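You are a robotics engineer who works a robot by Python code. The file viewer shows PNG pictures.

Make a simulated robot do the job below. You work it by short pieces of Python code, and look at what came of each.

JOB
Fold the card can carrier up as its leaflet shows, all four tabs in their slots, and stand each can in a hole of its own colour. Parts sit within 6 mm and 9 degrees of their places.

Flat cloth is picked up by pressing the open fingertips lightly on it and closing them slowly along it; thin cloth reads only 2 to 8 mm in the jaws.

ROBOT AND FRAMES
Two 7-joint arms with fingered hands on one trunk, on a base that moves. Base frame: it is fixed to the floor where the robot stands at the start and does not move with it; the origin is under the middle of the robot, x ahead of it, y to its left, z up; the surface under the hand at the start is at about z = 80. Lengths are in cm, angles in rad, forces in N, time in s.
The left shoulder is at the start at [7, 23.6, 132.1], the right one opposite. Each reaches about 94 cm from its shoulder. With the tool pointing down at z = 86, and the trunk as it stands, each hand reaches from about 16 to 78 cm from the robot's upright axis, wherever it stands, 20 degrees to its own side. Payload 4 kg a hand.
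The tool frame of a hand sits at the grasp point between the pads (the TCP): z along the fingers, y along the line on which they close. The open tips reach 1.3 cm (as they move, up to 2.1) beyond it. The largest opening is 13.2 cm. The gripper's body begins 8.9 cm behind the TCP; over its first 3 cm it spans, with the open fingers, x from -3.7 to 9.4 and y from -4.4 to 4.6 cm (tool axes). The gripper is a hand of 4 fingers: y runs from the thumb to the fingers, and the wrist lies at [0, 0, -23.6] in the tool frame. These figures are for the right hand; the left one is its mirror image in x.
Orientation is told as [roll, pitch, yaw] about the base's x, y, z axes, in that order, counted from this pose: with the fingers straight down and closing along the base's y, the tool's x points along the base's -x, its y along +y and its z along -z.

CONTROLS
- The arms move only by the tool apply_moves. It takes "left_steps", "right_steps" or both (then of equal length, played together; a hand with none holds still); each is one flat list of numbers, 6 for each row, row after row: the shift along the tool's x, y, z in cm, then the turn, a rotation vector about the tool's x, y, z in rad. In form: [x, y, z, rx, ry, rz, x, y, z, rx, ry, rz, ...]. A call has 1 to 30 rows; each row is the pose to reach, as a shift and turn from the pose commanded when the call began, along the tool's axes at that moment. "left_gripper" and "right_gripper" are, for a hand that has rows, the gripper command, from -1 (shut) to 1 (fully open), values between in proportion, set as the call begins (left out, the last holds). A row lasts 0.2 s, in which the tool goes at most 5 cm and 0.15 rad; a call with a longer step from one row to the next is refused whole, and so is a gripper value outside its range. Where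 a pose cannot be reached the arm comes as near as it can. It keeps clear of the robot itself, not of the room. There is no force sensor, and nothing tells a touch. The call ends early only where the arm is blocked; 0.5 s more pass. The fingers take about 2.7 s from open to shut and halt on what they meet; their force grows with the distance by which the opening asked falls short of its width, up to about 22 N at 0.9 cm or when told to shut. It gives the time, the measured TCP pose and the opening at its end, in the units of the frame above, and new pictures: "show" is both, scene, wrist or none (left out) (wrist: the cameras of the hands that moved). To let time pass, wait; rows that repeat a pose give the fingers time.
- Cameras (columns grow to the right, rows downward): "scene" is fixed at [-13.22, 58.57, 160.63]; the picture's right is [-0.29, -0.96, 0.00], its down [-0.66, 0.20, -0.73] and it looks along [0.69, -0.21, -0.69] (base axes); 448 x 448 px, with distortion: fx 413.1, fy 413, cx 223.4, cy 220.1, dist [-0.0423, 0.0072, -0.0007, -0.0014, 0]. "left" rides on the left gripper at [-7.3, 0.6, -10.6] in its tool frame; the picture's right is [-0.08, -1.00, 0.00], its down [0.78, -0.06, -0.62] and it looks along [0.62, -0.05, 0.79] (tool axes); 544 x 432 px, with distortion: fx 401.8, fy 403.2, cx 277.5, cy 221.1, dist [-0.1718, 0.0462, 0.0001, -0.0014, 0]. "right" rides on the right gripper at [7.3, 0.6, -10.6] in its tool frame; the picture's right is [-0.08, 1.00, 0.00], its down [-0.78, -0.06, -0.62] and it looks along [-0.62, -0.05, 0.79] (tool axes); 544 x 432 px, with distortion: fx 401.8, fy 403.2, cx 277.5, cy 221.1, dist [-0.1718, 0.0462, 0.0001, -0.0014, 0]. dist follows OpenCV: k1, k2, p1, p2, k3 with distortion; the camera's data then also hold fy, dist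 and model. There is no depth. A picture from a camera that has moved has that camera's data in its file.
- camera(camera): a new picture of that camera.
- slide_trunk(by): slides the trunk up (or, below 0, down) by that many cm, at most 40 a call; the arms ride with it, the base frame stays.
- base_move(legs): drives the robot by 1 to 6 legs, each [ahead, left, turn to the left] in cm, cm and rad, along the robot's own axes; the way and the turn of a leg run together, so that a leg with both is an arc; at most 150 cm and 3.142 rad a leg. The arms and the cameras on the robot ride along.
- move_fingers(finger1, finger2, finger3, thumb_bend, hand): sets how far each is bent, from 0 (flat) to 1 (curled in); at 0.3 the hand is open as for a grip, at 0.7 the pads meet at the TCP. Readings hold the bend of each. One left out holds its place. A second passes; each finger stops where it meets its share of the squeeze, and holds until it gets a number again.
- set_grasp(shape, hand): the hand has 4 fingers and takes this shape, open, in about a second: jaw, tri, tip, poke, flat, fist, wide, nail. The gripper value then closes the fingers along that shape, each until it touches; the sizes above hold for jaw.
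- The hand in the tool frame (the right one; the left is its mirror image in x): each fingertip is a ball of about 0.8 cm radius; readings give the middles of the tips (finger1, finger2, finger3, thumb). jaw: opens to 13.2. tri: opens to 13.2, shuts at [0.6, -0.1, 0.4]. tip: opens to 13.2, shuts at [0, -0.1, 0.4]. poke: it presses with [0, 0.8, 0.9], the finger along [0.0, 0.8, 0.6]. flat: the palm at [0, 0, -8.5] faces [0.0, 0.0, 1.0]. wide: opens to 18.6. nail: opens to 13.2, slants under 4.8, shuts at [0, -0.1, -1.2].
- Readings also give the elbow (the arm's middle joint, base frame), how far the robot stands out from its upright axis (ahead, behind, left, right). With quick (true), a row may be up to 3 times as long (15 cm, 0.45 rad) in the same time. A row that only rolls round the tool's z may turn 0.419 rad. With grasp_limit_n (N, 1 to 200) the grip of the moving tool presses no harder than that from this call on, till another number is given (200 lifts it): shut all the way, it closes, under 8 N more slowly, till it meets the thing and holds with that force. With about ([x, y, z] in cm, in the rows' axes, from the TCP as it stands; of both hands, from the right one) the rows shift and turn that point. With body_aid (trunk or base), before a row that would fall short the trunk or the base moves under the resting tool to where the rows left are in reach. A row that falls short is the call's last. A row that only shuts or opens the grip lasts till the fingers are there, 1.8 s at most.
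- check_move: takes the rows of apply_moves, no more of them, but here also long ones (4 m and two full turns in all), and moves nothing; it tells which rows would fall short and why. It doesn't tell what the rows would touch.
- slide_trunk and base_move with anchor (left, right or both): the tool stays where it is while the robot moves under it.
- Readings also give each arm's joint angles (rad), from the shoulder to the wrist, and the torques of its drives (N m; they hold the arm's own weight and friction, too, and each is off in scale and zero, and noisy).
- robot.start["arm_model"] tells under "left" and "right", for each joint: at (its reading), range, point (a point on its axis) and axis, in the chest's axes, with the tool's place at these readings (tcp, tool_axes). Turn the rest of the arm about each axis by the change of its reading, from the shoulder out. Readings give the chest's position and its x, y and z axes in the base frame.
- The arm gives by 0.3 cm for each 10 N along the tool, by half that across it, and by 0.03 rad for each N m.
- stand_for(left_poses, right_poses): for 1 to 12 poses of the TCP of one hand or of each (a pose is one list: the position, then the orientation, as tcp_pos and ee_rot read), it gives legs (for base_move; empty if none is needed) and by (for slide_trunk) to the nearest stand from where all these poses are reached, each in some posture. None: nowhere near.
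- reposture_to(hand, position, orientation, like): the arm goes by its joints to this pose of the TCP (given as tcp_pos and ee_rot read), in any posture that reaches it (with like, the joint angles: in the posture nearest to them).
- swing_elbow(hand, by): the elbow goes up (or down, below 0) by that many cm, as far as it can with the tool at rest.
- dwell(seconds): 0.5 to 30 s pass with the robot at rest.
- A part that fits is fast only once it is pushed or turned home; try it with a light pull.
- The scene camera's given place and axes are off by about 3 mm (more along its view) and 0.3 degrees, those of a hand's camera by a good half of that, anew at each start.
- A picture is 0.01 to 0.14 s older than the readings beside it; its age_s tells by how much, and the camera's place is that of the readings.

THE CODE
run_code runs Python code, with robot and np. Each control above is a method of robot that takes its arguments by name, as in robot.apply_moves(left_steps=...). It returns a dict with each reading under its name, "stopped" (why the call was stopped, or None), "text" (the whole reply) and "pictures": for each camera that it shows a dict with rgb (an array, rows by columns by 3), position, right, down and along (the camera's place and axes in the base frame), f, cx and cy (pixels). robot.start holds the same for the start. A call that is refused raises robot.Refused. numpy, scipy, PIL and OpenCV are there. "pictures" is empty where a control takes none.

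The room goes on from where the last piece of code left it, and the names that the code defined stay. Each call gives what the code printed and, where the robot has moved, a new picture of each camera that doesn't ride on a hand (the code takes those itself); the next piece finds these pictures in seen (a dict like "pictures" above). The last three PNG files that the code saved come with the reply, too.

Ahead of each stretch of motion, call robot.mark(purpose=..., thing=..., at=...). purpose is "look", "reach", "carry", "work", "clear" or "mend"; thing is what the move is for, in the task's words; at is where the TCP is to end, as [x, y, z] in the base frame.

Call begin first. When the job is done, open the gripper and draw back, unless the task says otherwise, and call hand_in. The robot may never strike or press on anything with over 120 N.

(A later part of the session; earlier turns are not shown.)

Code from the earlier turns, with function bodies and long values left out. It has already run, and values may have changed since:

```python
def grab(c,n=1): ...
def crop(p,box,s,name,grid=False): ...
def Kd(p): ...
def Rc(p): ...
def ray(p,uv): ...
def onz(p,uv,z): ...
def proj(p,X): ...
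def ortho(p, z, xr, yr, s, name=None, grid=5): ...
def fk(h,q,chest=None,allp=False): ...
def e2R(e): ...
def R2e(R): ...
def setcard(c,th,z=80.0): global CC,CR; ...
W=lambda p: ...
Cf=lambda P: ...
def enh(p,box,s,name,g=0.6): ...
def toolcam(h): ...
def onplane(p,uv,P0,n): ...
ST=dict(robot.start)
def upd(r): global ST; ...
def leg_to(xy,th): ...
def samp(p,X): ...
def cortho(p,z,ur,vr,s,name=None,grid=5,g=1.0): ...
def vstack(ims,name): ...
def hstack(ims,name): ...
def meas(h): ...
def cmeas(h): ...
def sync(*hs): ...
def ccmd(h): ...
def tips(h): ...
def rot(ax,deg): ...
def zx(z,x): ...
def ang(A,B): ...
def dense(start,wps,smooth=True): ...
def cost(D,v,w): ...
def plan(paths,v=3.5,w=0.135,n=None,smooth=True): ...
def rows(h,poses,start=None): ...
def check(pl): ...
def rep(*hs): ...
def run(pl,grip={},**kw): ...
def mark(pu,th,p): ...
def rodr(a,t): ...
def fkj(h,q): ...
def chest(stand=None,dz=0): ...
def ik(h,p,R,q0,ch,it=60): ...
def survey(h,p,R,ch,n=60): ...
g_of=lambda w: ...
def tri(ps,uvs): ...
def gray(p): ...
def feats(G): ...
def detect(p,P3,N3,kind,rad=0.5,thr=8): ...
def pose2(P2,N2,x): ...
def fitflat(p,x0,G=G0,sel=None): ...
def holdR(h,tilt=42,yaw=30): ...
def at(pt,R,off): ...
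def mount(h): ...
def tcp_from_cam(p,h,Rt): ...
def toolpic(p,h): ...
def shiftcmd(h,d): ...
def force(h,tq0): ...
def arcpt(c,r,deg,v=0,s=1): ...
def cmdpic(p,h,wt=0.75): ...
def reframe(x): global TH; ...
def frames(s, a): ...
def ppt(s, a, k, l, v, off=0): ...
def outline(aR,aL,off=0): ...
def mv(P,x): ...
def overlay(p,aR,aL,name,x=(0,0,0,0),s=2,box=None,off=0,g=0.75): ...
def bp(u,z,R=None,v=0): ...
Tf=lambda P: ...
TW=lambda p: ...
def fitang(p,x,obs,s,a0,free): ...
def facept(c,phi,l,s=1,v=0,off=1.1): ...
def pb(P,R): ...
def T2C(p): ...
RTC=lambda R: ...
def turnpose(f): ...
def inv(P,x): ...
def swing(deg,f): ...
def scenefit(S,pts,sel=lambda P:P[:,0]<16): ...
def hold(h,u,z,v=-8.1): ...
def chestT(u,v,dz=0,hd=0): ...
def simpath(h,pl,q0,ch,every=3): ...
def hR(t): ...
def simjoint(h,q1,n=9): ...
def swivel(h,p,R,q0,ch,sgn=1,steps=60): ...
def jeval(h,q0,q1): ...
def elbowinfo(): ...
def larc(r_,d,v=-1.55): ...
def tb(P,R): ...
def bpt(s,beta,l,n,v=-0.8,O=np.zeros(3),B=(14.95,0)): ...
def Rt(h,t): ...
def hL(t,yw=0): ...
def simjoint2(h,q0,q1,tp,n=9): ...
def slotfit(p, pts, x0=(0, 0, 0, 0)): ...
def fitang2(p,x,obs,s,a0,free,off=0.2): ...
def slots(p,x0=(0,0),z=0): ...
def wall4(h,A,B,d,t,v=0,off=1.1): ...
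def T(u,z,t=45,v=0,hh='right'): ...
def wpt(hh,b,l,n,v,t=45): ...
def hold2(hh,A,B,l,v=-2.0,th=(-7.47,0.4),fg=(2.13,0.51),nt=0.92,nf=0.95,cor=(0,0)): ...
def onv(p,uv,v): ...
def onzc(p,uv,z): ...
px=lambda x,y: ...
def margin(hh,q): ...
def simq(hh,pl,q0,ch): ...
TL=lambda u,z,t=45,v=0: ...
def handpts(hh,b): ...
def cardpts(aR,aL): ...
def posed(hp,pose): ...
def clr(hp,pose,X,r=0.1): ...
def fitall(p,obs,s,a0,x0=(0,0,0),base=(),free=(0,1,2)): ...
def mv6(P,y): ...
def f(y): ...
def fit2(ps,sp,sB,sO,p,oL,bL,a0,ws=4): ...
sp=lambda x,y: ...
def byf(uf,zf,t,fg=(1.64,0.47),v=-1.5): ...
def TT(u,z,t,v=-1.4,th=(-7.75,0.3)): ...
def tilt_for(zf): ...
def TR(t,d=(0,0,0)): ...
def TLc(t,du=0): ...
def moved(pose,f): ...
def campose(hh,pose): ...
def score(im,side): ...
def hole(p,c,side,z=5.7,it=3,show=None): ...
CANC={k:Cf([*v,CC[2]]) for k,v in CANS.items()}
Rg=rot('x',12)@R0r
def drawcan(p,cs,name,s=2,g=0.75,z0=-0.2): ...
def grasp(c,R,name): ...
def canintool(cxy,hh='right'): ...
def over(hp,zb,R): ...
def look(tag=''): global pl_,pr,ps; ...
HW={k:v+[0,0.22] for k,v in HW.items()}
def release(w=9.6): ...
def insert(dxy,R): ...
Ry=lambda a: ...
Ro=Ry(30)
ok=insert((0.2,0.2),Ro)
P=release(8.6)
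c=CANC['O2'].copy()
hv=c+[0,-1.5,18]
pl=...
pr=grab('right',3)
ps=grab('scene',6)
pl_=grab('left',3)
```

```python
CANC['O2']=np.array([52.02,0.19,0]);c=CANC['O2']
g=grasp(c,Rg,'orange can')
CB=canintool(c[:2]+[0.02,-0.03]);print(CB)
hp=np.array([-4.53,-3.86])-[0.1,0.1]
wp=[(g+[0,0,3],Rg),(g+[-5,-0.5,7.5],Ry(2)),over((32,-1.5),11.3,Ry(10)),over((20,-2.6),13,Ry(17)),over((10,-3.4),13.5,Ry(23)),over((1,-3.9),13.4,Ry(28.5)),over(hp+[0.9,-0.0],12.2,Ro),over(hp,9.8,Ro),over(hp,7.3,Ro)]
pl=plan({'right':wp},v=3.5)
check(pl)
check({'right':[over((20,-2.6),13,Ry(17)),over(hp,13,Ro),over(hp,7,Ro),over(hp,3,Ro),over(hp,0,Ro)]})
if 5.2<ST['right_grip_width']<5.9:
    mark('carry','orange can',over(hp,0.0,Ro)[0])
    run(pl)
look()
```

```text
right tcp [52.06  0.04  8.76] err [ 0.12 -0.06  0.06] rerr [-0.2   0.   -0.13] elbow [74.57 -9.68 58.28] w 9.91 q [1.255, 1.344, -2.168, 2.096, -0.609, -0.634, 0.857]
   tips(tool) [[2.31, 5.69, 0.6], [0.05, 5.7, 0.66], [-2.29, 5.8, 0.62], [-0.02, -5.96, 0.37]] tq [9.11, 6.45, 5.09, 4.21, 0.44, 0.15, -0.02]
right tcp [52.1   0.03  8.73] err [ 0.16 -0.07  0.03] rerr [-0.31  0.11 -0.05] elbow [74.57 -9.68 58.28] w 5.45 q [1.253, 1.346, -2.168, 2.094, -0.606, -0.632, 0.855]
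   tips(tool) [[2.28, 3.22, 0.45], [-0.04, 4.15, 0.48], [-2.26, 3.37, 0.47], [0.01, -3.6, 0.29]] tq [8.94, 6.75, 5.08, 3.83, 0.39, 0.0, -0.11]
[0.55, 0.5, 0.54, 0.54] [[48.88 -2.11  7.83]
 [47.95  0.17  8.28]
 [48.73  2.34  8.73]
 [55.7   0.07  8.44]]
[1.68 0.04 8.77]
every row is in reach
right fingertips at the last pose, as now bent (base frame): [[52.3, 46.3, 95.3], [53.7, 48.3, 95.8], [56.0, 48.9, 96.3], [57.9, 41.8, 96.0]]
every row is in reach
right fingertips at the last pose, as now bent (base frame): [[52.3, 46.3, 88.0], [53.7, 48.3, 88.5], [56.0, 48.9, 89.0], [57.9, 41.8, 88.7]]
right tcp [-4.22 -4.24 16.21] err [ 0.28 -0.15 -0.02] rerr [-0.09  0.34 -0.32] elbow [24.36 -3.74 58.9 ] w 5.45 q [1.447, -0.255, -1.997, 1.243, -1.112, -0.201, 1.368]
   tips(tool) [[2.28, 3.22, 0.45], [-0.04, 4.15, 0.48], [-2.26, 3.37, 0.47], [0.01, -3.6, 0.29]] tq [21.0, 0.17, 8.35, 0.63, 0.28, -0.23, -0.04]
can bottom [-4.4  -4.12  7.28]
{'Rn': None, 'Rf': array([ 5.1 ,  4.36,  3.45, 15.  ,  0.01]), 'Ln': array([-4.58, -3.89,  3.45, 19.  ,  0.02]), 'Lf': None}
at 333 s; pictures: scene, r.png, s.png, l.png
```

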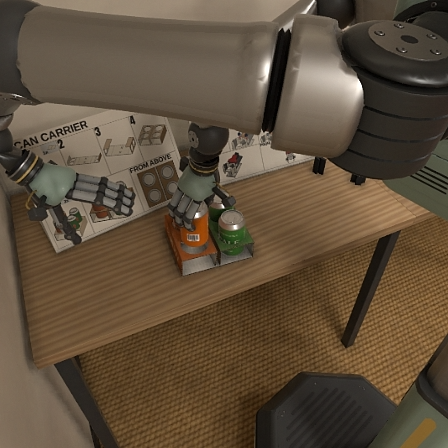

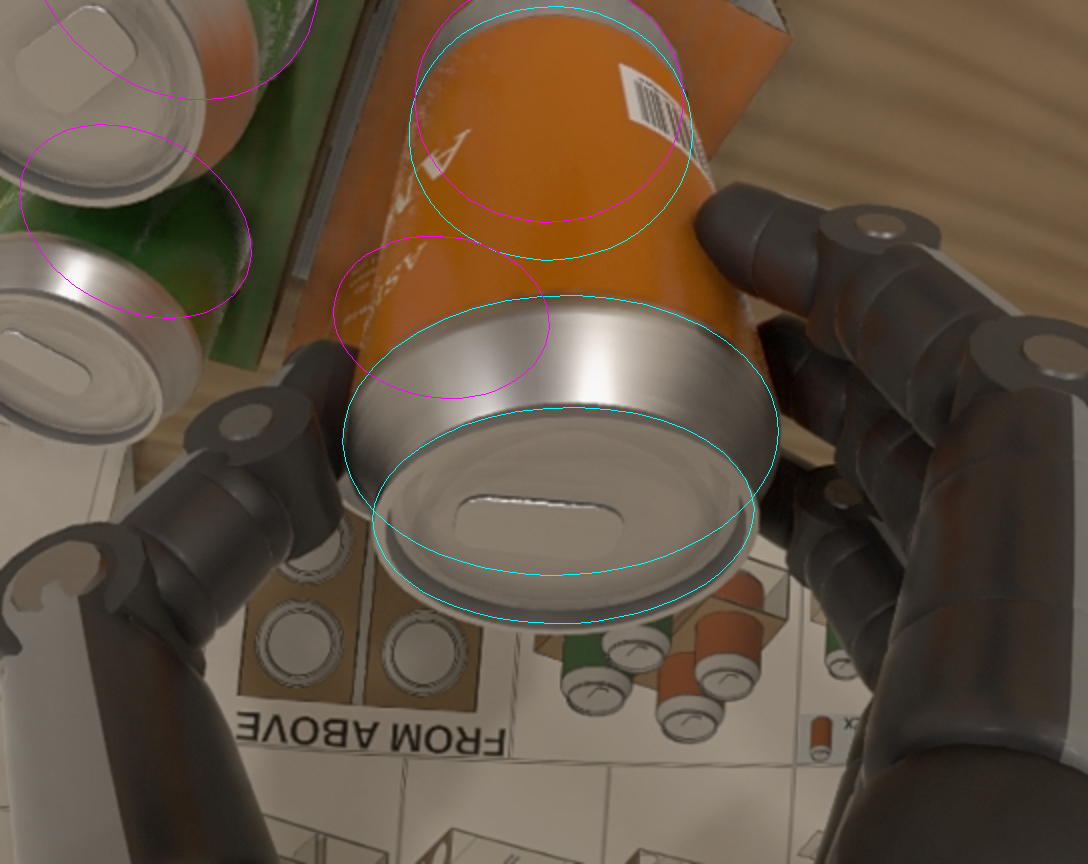

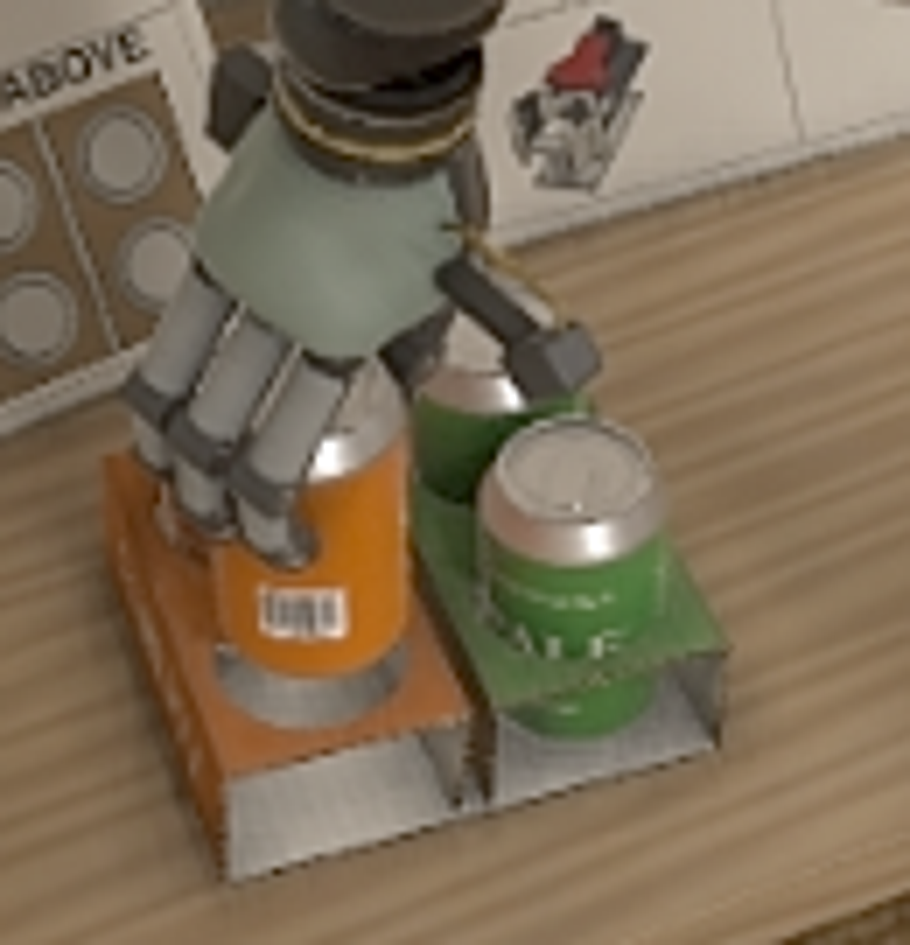

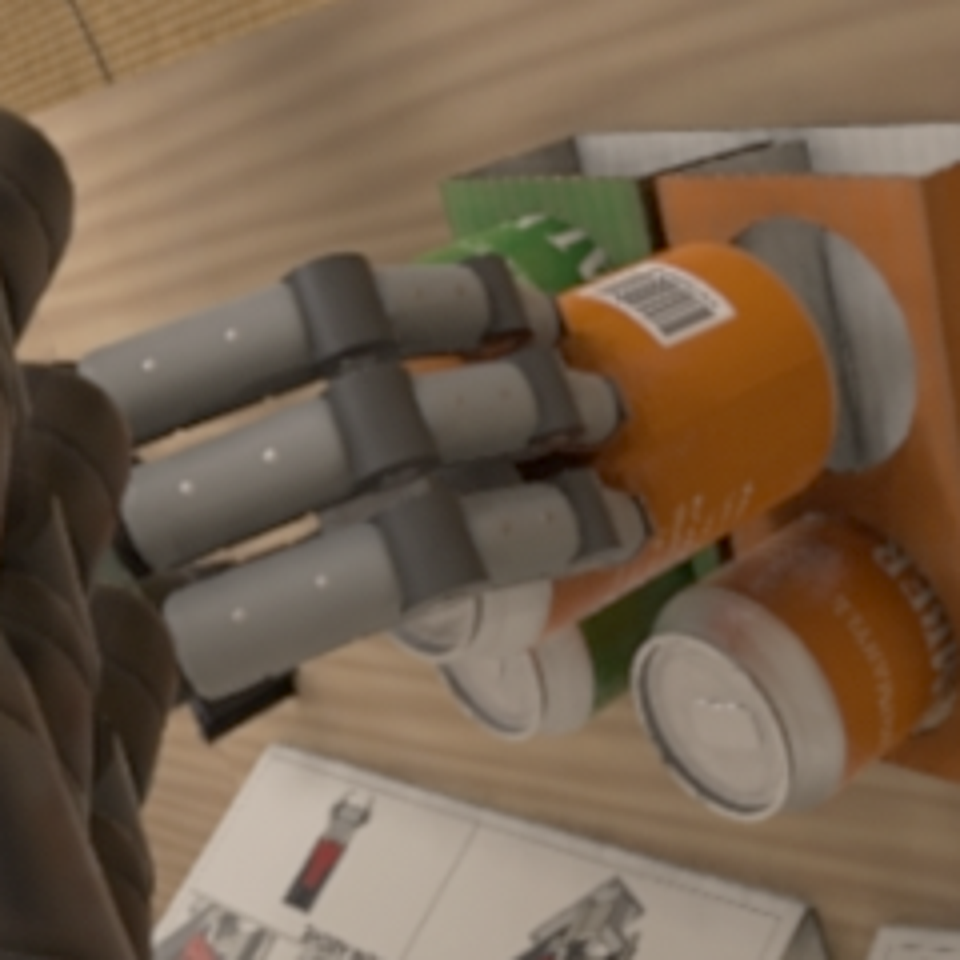

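```python
ok=insert((-0.08,0.06),Ro);print(ok)
look()
```

```text
right tcp [-4.57 -4.32 12.96] err [ 0.01 -0.29  0.03] rerr [-0.18  0.03 -0.25] elbow [23.86 -4.59 55.87] w 5.45 q [1.37, -0.276, -2.018, 1.147, -1.077, -0.227, 1.304]
   tips(tool) [[2.28, 3.22, 0.45], [-0.04, 4.15, 0.48], [-2.26, 3.37, 0.47], [0.01, -3.6, 0.29]] tq [20.57, -1.51, 8.14, 0.97, 0.34, -0.08, -0.06]
right tcp [-4.51 -4.11  9.21] err [ 0.08 -0.08  0.28] rerr [-0.23  0.12 -0.23] elbow [24.05 -5.72 52.53] w 5.45 q [1.264, -0.295, -2.03, 1.023, -1.03, -0.267, 1.206]
   tips(tool) [[2.28, 3.22, 0.45], [-0.04, 4.15, 0.48], [-2.26, 3.37, 0.47], [0.01, -3.6, 0.29]] tq [20.01, -3.64, 7.34, 1.09, 0.34, -0.2, -0.02]
True
can bottom [-4.65 -4.01  0.28]
{'Rn': array([ 5.12, -3.73,  3.45, 19.  ,  0.02]), 'Rf': None, 'Ln': array([-4.57, -3.69,  3.45, 13.  ,  0.01]), 'Lf': None}
at 336 s; pictures: scene, r.png, s.png, l.png
```

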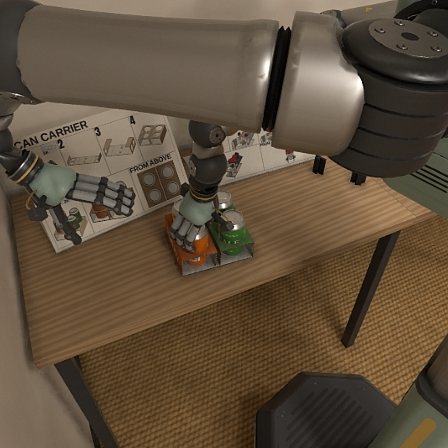

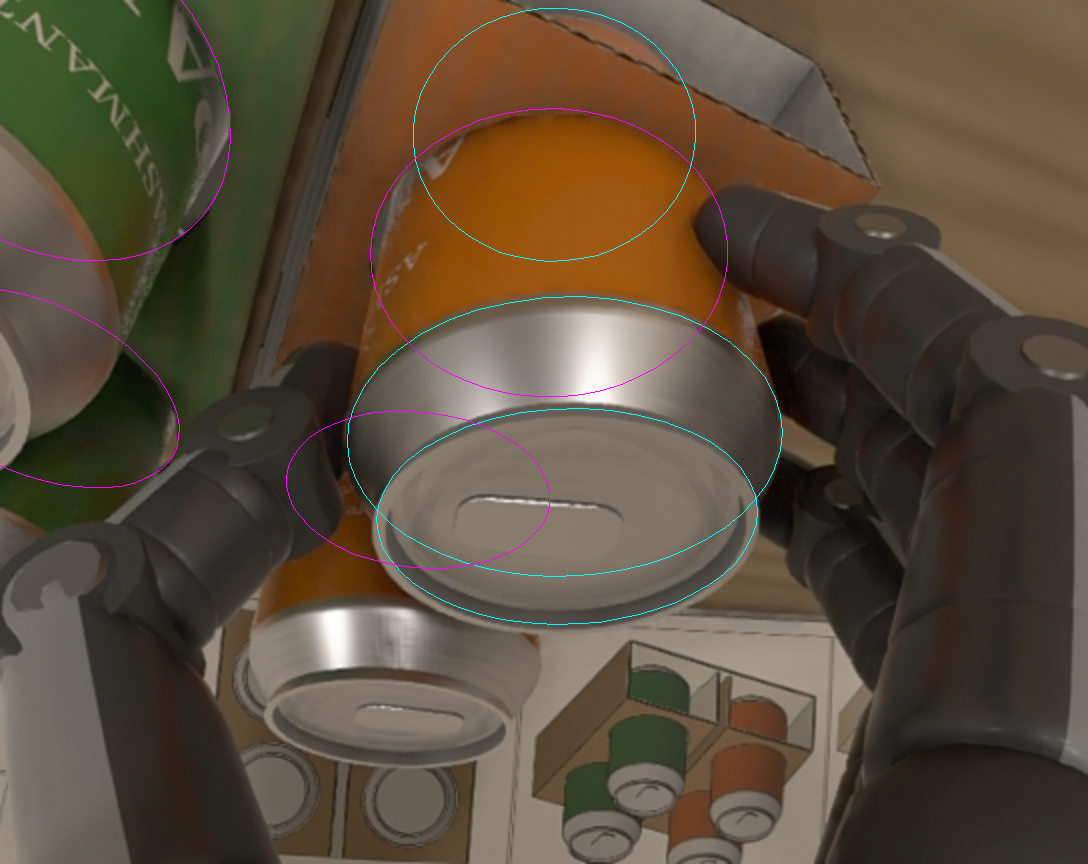

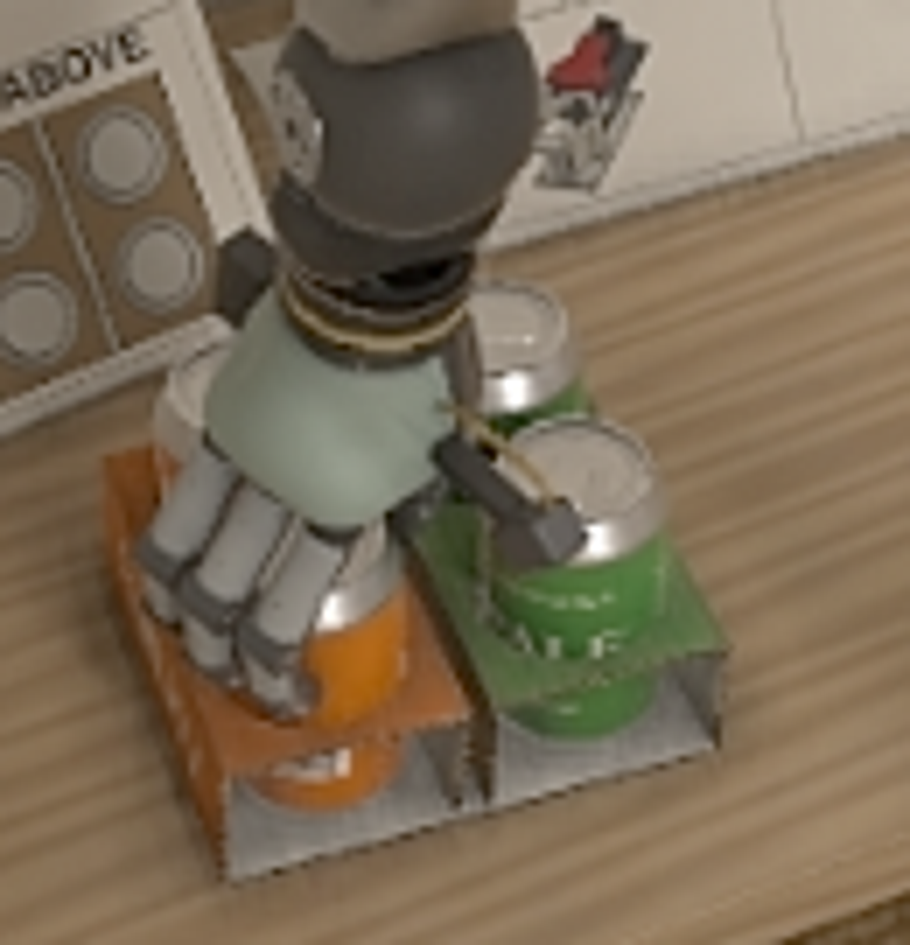

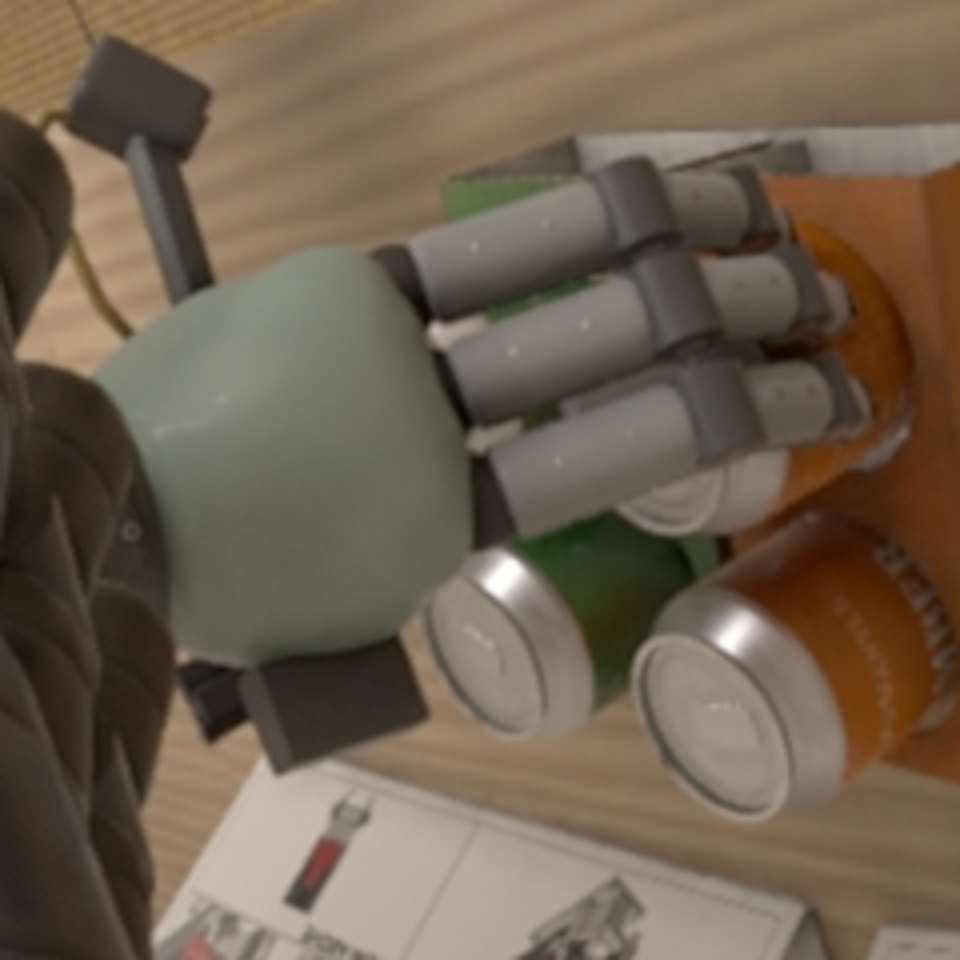

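```python
P,_=ccmd('right')
run({'right':[(P+[0,0.02,-0.25],Ro)]})
P=release(8.4)
pr=grab('right',3);enh(pr,(0,0,544,432),2,'r.png',0.75)
ps=grab('scene',6);enh(ps,(150,150,280,285),7,'s.png',0.7)
```

```text
right tcp [-4.56 -3.99  8.94] err [0.02 0.02 0.26] rerr [-0.18  0.15 -0.23] elbow [24.02 -6.02 52.99] w 5.45 q [1.26, -0.297, -2.032, 1.018, -1.026, -0.267, 1.203]
   tips(tool) [[2.28, 3.22, 0.45], [-0.04, 4.15, 0.48], [-2.26, 3.37, 0.47], [0.01, -3.6, 0.29]] tq [16.92, -2.37, 5.97, 1.41, 0.28, 0.31, -0.06]
right tcp [-4.48 -4.1   8.74] err [ 0.11 -0.08  0.06] rerr [-0.18  0.15 -0.23] elbow [24.11 -6.19 52.88] w 8.41 q [1.257, -0.297, -2.035, 1.012, -1.023, -0.265, 1.199]
   tips(tool) [[2.31, 5.08, 0.46], [-0.01, 5.05, 0.47], [-2.32, 4.93, 0.52], [0.0, -5.06, 0.29]] tq [18.89, -3.0, 6.38, 0.7, 0.21, 0.08, -0.05]
at 338 s; pictures: scene, r.png, s.png
```

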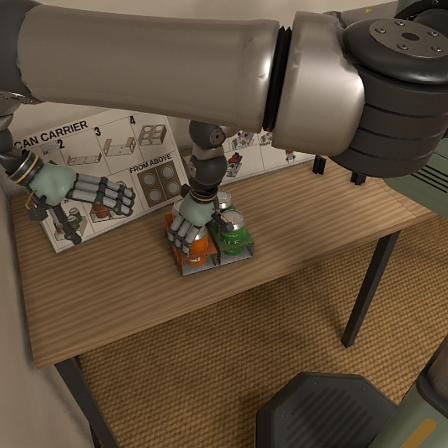

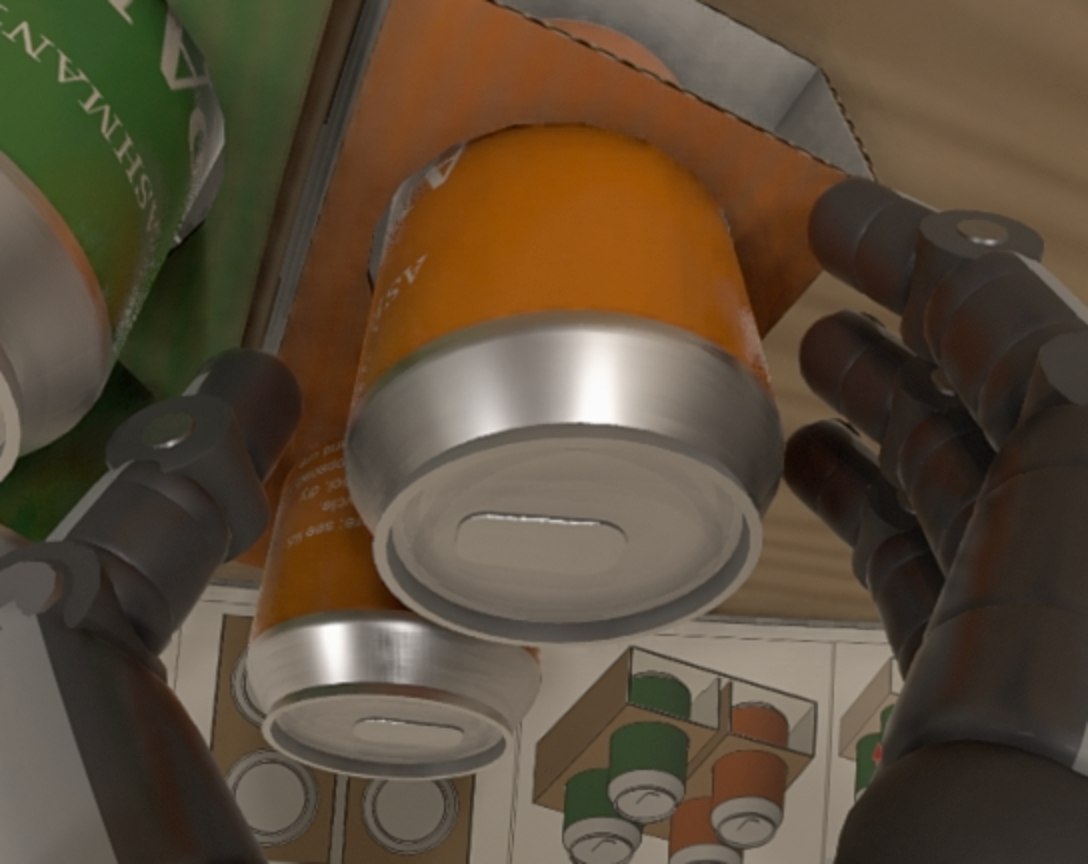

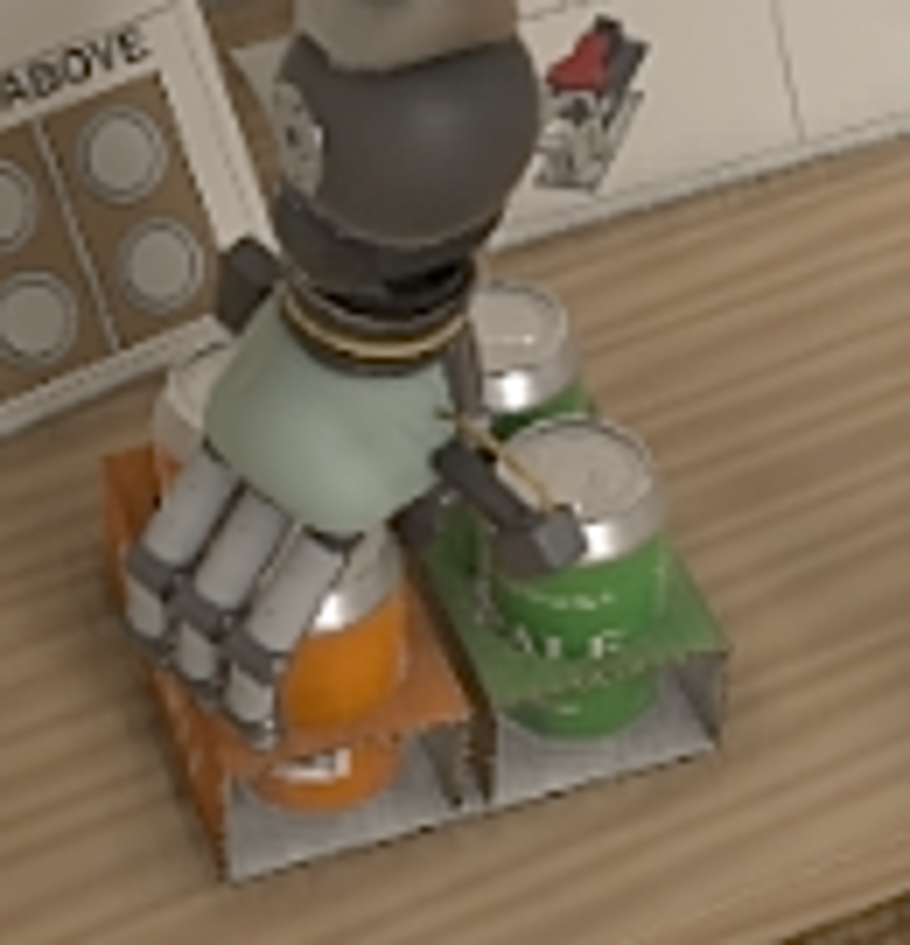

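```python
fin=np.array([5,-14,25.]);Rf_=Ry(12)
mark('clear','card can carrier',fin)
pl=plan({'right':[(P+[0,0,3],Ro),(P+[0,0,7.5],Ro),(P+[2.5,-3,12],Ry(25)),(fin,Rf_)]},v=3.5)
check(pl)
k=next(i for i,(p,R) in enumerate(pl['right']) if p[2]>15)+1
run({'right':pl['right'][:k]})
run({'right':pl['right'][k:]},{'right':1.0})
pr=grab('right',4);enh(pr,(100,0,480,330),3,'r.png',0.7)
ps=grab('scene',6);enh(ps,(150,150,280,285),7,'s.png',0.7)
pl_=grab('left',3);enh(pl_,(100,60,380,300),4,'l.png',0.7)
```

```text
every row is in reach
right fingertips at the last pose, as now bent (base frame): [[43.2, 39.0, 104.1], [45.3, 39.7, 104.6], [47.5, 40.2, 105.1], [48.0, 29.8, 104.8]]
right tcp [-4.58 -4.1  16.59] err [ 0.   -0.08  0.22] rerr [-0.18  0.15 -0.05] elbow [24.94 -3.86 57.08] w 8.41 q [1.386, -0.237, -1.904, 1.204, -1.175, -0.271, 1.299]
   tips(tool) [[2.31, 5.08, 0.46], [-0.04, 5.04, 0.48], [-2.32, 4.93, 0.52], [0.0, -5.06, 0.29]] tq [18.94, -1.14, 7.42, 0.96, 0.15, 0.14, -0.09]
right tcp [  5.11 -14.03  25.03] err [ 0.11 -0.03  0.03] rerr [-0.19 -0.04  0.13] elbow [25.41 -2.57 67.44] w 13.2 q [1.714, -0.216, -1.937, 1.866, -1.274, -0.148, 2.224]
   tips(tool) [[2.29, 7.4, 0.57], [0.01, 7.36, 0.49], [-2.28, 7.51, 0.49], [-0.04, -7.51, 0.45]] tq [15.59, 3.97, 7.25, 0.06, -0.12, 0.1, -0.08]
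at 341 s; pictures: scene, r.png, s.png, l.png
```

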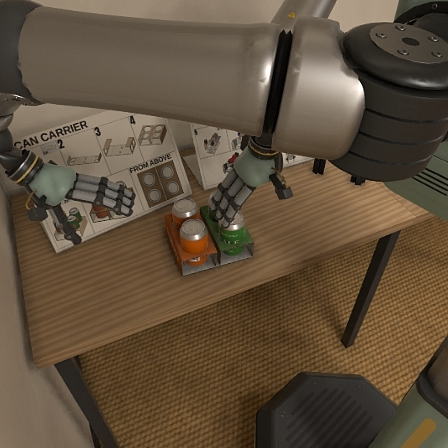

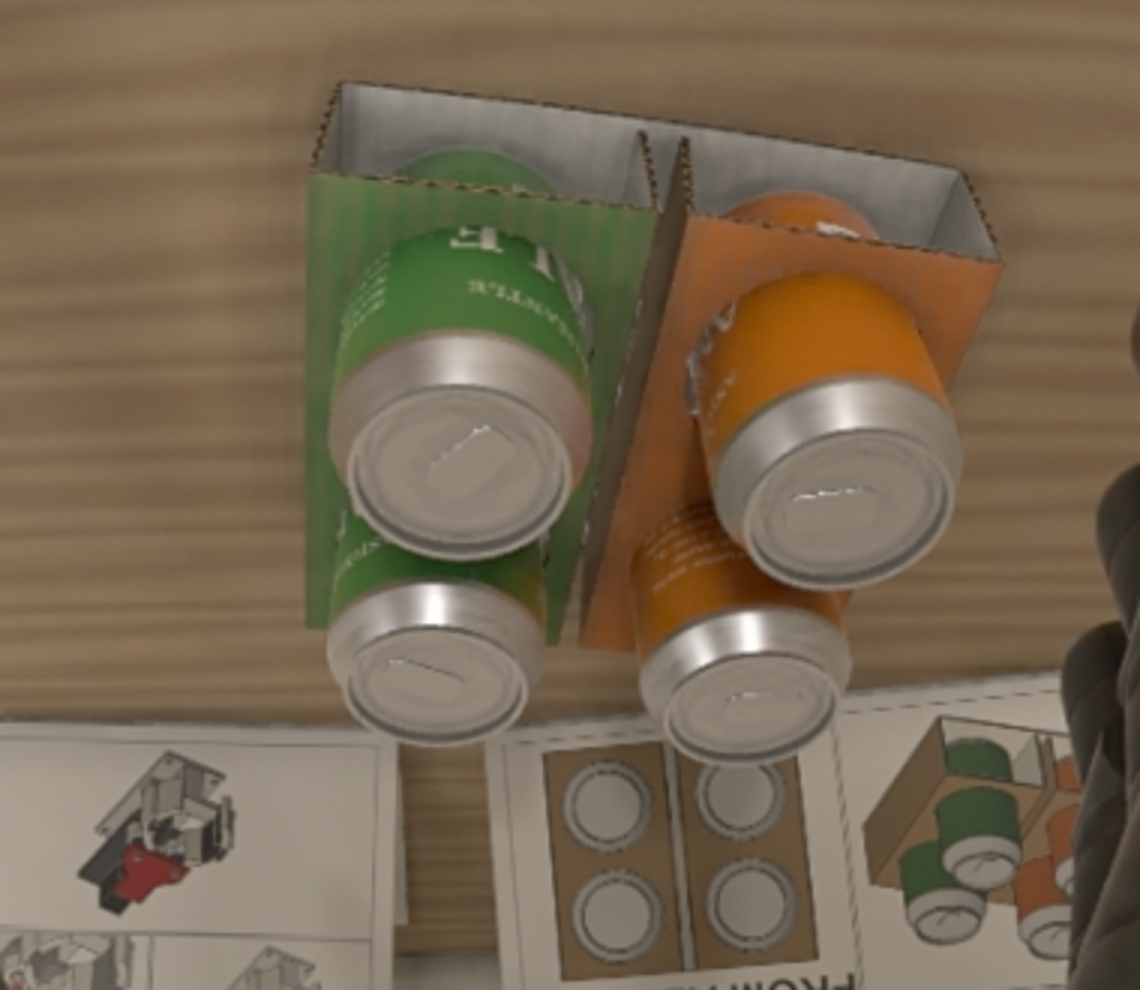

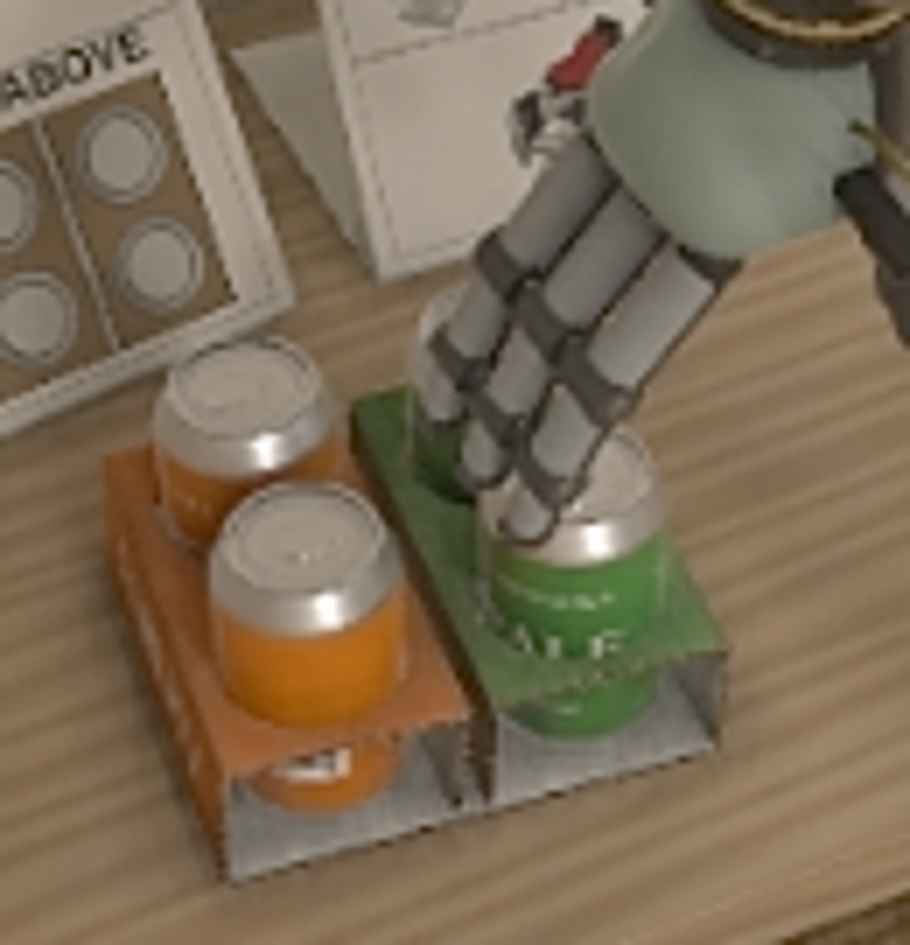

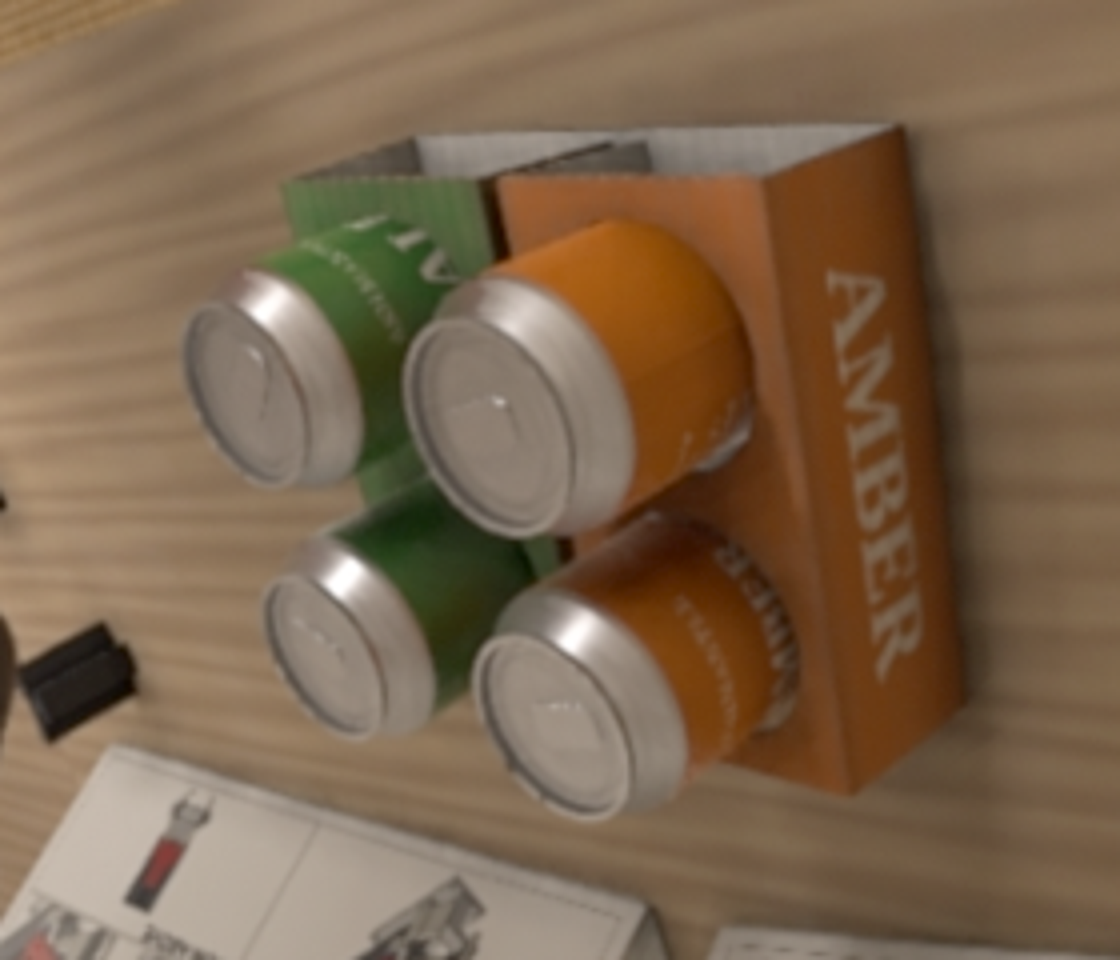

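```python
import cv2
def rayc(p,x,y):
    K=np.array([[p['f'],0,p['cx']],[0,p.get('fy',p['f']),p['cy']],[0,0,1.]])
    n=cv2.undistortPointsIter(np.array([[[x,y]]],float),K,np.array(p['dist'],float),None,None,(3,50,1e-9))[0,0]
    d=n[0]*np.array(p['right'])+n[1]*np.array(p['down'])+np.array(p['along'])
    o=np.array(p['position']);return Cf(o),Cf(o+d)-Cf(o)
px=lambda a,b:(100+a/3-.5,b/3-.5)
def onz(a,b,z):
    o,d=rayc(pr,*px(a,b));return o+d*(z-o[2])/d[2]
A=onz(343,83,0.0);B=onz(961,169,0.0);print('base corners',A,B,np.linalg.norm(A-B))
e=(A-B)/np.linalg.norm(A-B);n=np.cross([0,0,1],e);M=(A+B)/2
for nm,ab in dict(R_top_outer=(311,172),R_top_inner=(659,211),R_flap_foot=(641,130),L_flap_foot=(686,138),L_top_inner=(690,215),L_top_outer=(1003,264)).items():
    o,d=rayc(pr,*px(*ab));X=o+d*((M-o)@n)/(d@n);print(nm,round((X-M)@e,2),round(X[2],2))
cs=[]
for nm,ab in dict(Rn=(459,470),Rf=(435,686),Ln=(849,505),Lf=(753,706)).items():
    X=onz(*ab,11.5);print(nm,X,round((X-M)@e,2),round((X-M)@n,2));cs.append(X[:2])
drawcan(pr,cs,'r.png',z0=0)
enh(pr,(270,20,370,100),11,'t.png',0.6)
enh(ps,(195,235,240,275),22,'s.png',0.5)
```

```text
base corners [ 9.27 -8.34  0.  ] [-9.38 -8.3   0.  ] 18.6526678109062
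R_top_outer 9.6 5.49
R_top_inner 0.72 5.51
R_flap_foot 0.78 0.81
L_flap_foot -0.53 0.93
L_top_inner -0.1 5.51
L_top_outer -8.92 5.59
Rn [ 5.28 -4.1  11.5 ] 5.33 4.23
Rf [ 5.25  4.15 11.5 ] 5.29 12.48
Ln [-4.58 -4.19 11.5 ] -4.53 4.12
Lf [-4.34  4.04 11.5 ] -4.3 12.35
at 341 s; pictures: r.png, t.png, s.png
```

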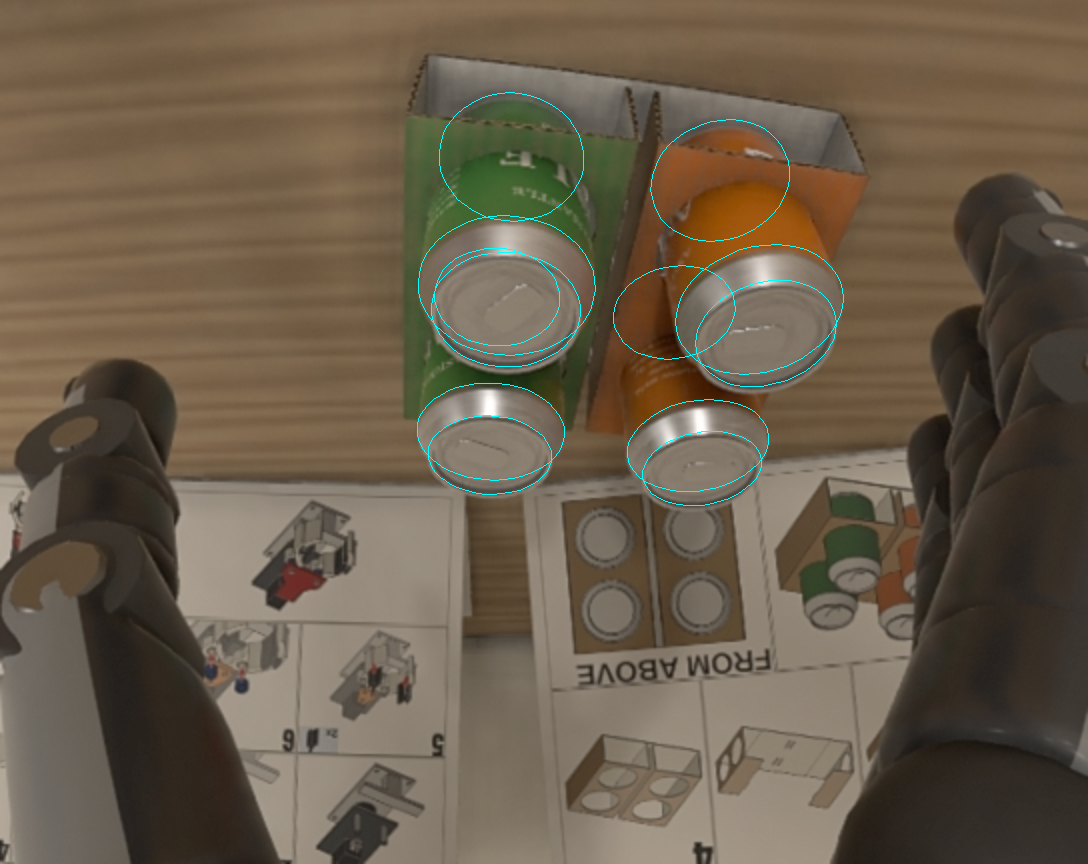

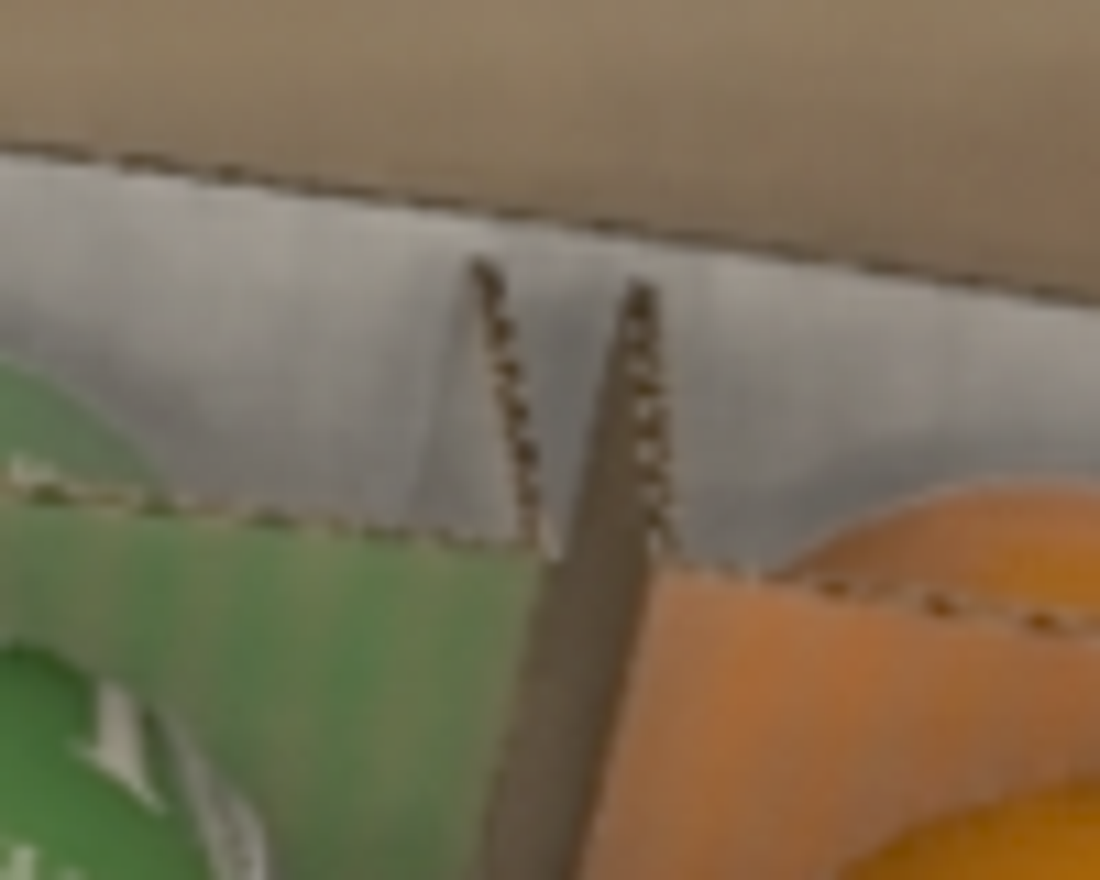

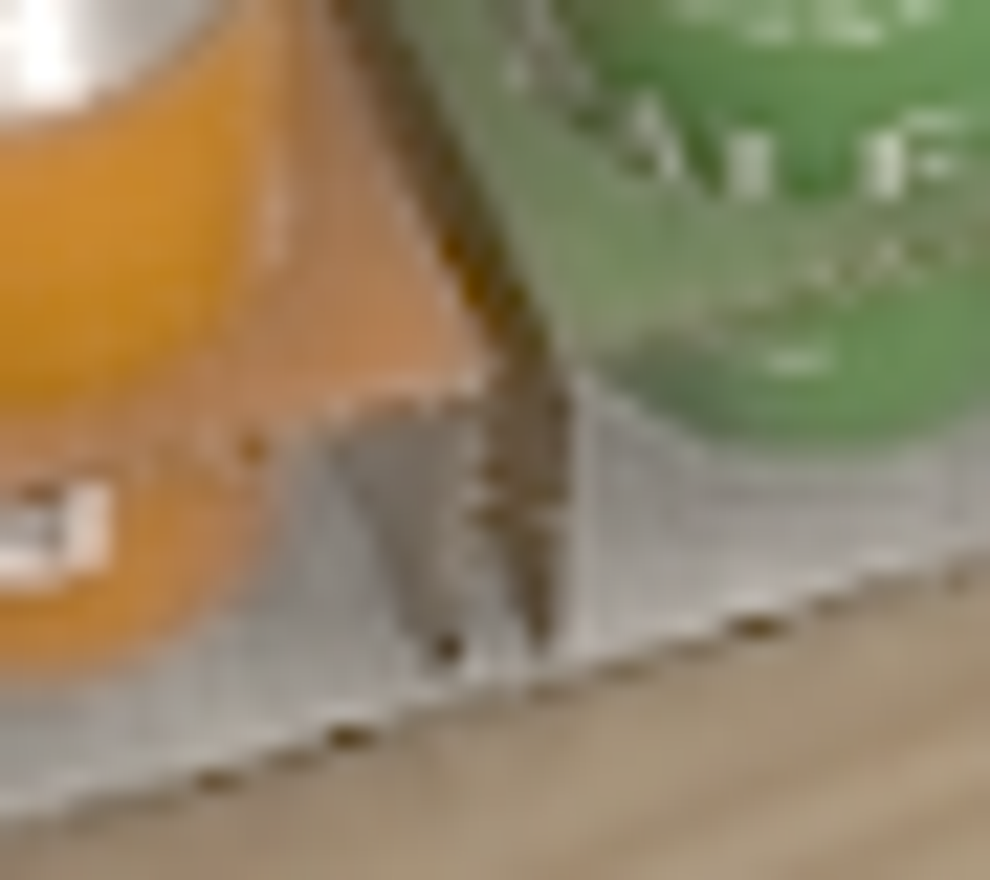

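```python
Rm=Ry(26)
c=np.array([-4.38,4.28,0])
gm=np.array([c[0],c[1],9.85])-Rm@np.array([0,-0.08,0.45])*[1,1,0]
mark('mend','orange can',gm)
pl=plan({'right':[(gm+[2.5,-5.5,9.5],Ry(22)),(gm+[0,-0.3,6.0],Rm),(gm+[0,0,3.4],Rm)]},v=3.5)
check(pl);check({'right':[(gm+[0,0,3.4],Rm),(gm,Rm),(gm+[-0.6,0,0],Rm)]})
run(pl,{'right':g_of(8.2)})
pr=grab('right',4);drawcan(pr,[c],'r.png',z0=0)
print({k:hole(pr,cc,1 if k[0]=='R' else -1) for k,cc in HW.items()});print(tips('right'))
```

```text
every row is in reach
right fingertips at the last pose, as now bent (base frame): [[58.6, 50.6, 92.3], [60.6, 51.7, 92.8], [62.5, 52.9, 93.3], [67.9, 38.6, 92.9]]
every row is in reach
right fingertips at the last pose, as now bent (base frame): [[58.6, 51.2, 88.9], [60.6, 52.3, 89.4], [62.5, 53.5, 89.9], [67.9, 39.2, 89.5]]
right tcp [-4.33  3.89 13.29] err [ 0.08 -0.27  0.04] rerr [-0.3   0.17  0.  ] elbow [24.67 -4.61 56.18] w 8.2 q [1.391, -0.264, -2.047, 0.937, -1.037, -0.089, 1.182]
   tips(tool) [[2.28, 4.92, 0.45], [0.05, 4.88, 0.47], [-2.34, 4.88, 0.56], [-0.01, -5.03, 0.44]] tq [21.56, -0.02, 6.08, -0.2, 0.37, -0.04, 0.04]
{'Rn': None, 'Rf': array([ 5.08,  4.16,  3.45, 17.  ,  0.01]), 'Ln': None, 'Lf': array([-4.6 ,  4.16,  3.45, 19.  ,  0.02])}
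[[-7.82 -0.19 12.41]
 [-8.74  1.79 12.84]
 [-9.77  3.91 13.24]
 [ 0.14  6.18 12.84]]
at 343 s; pictures: scene, r.png
```

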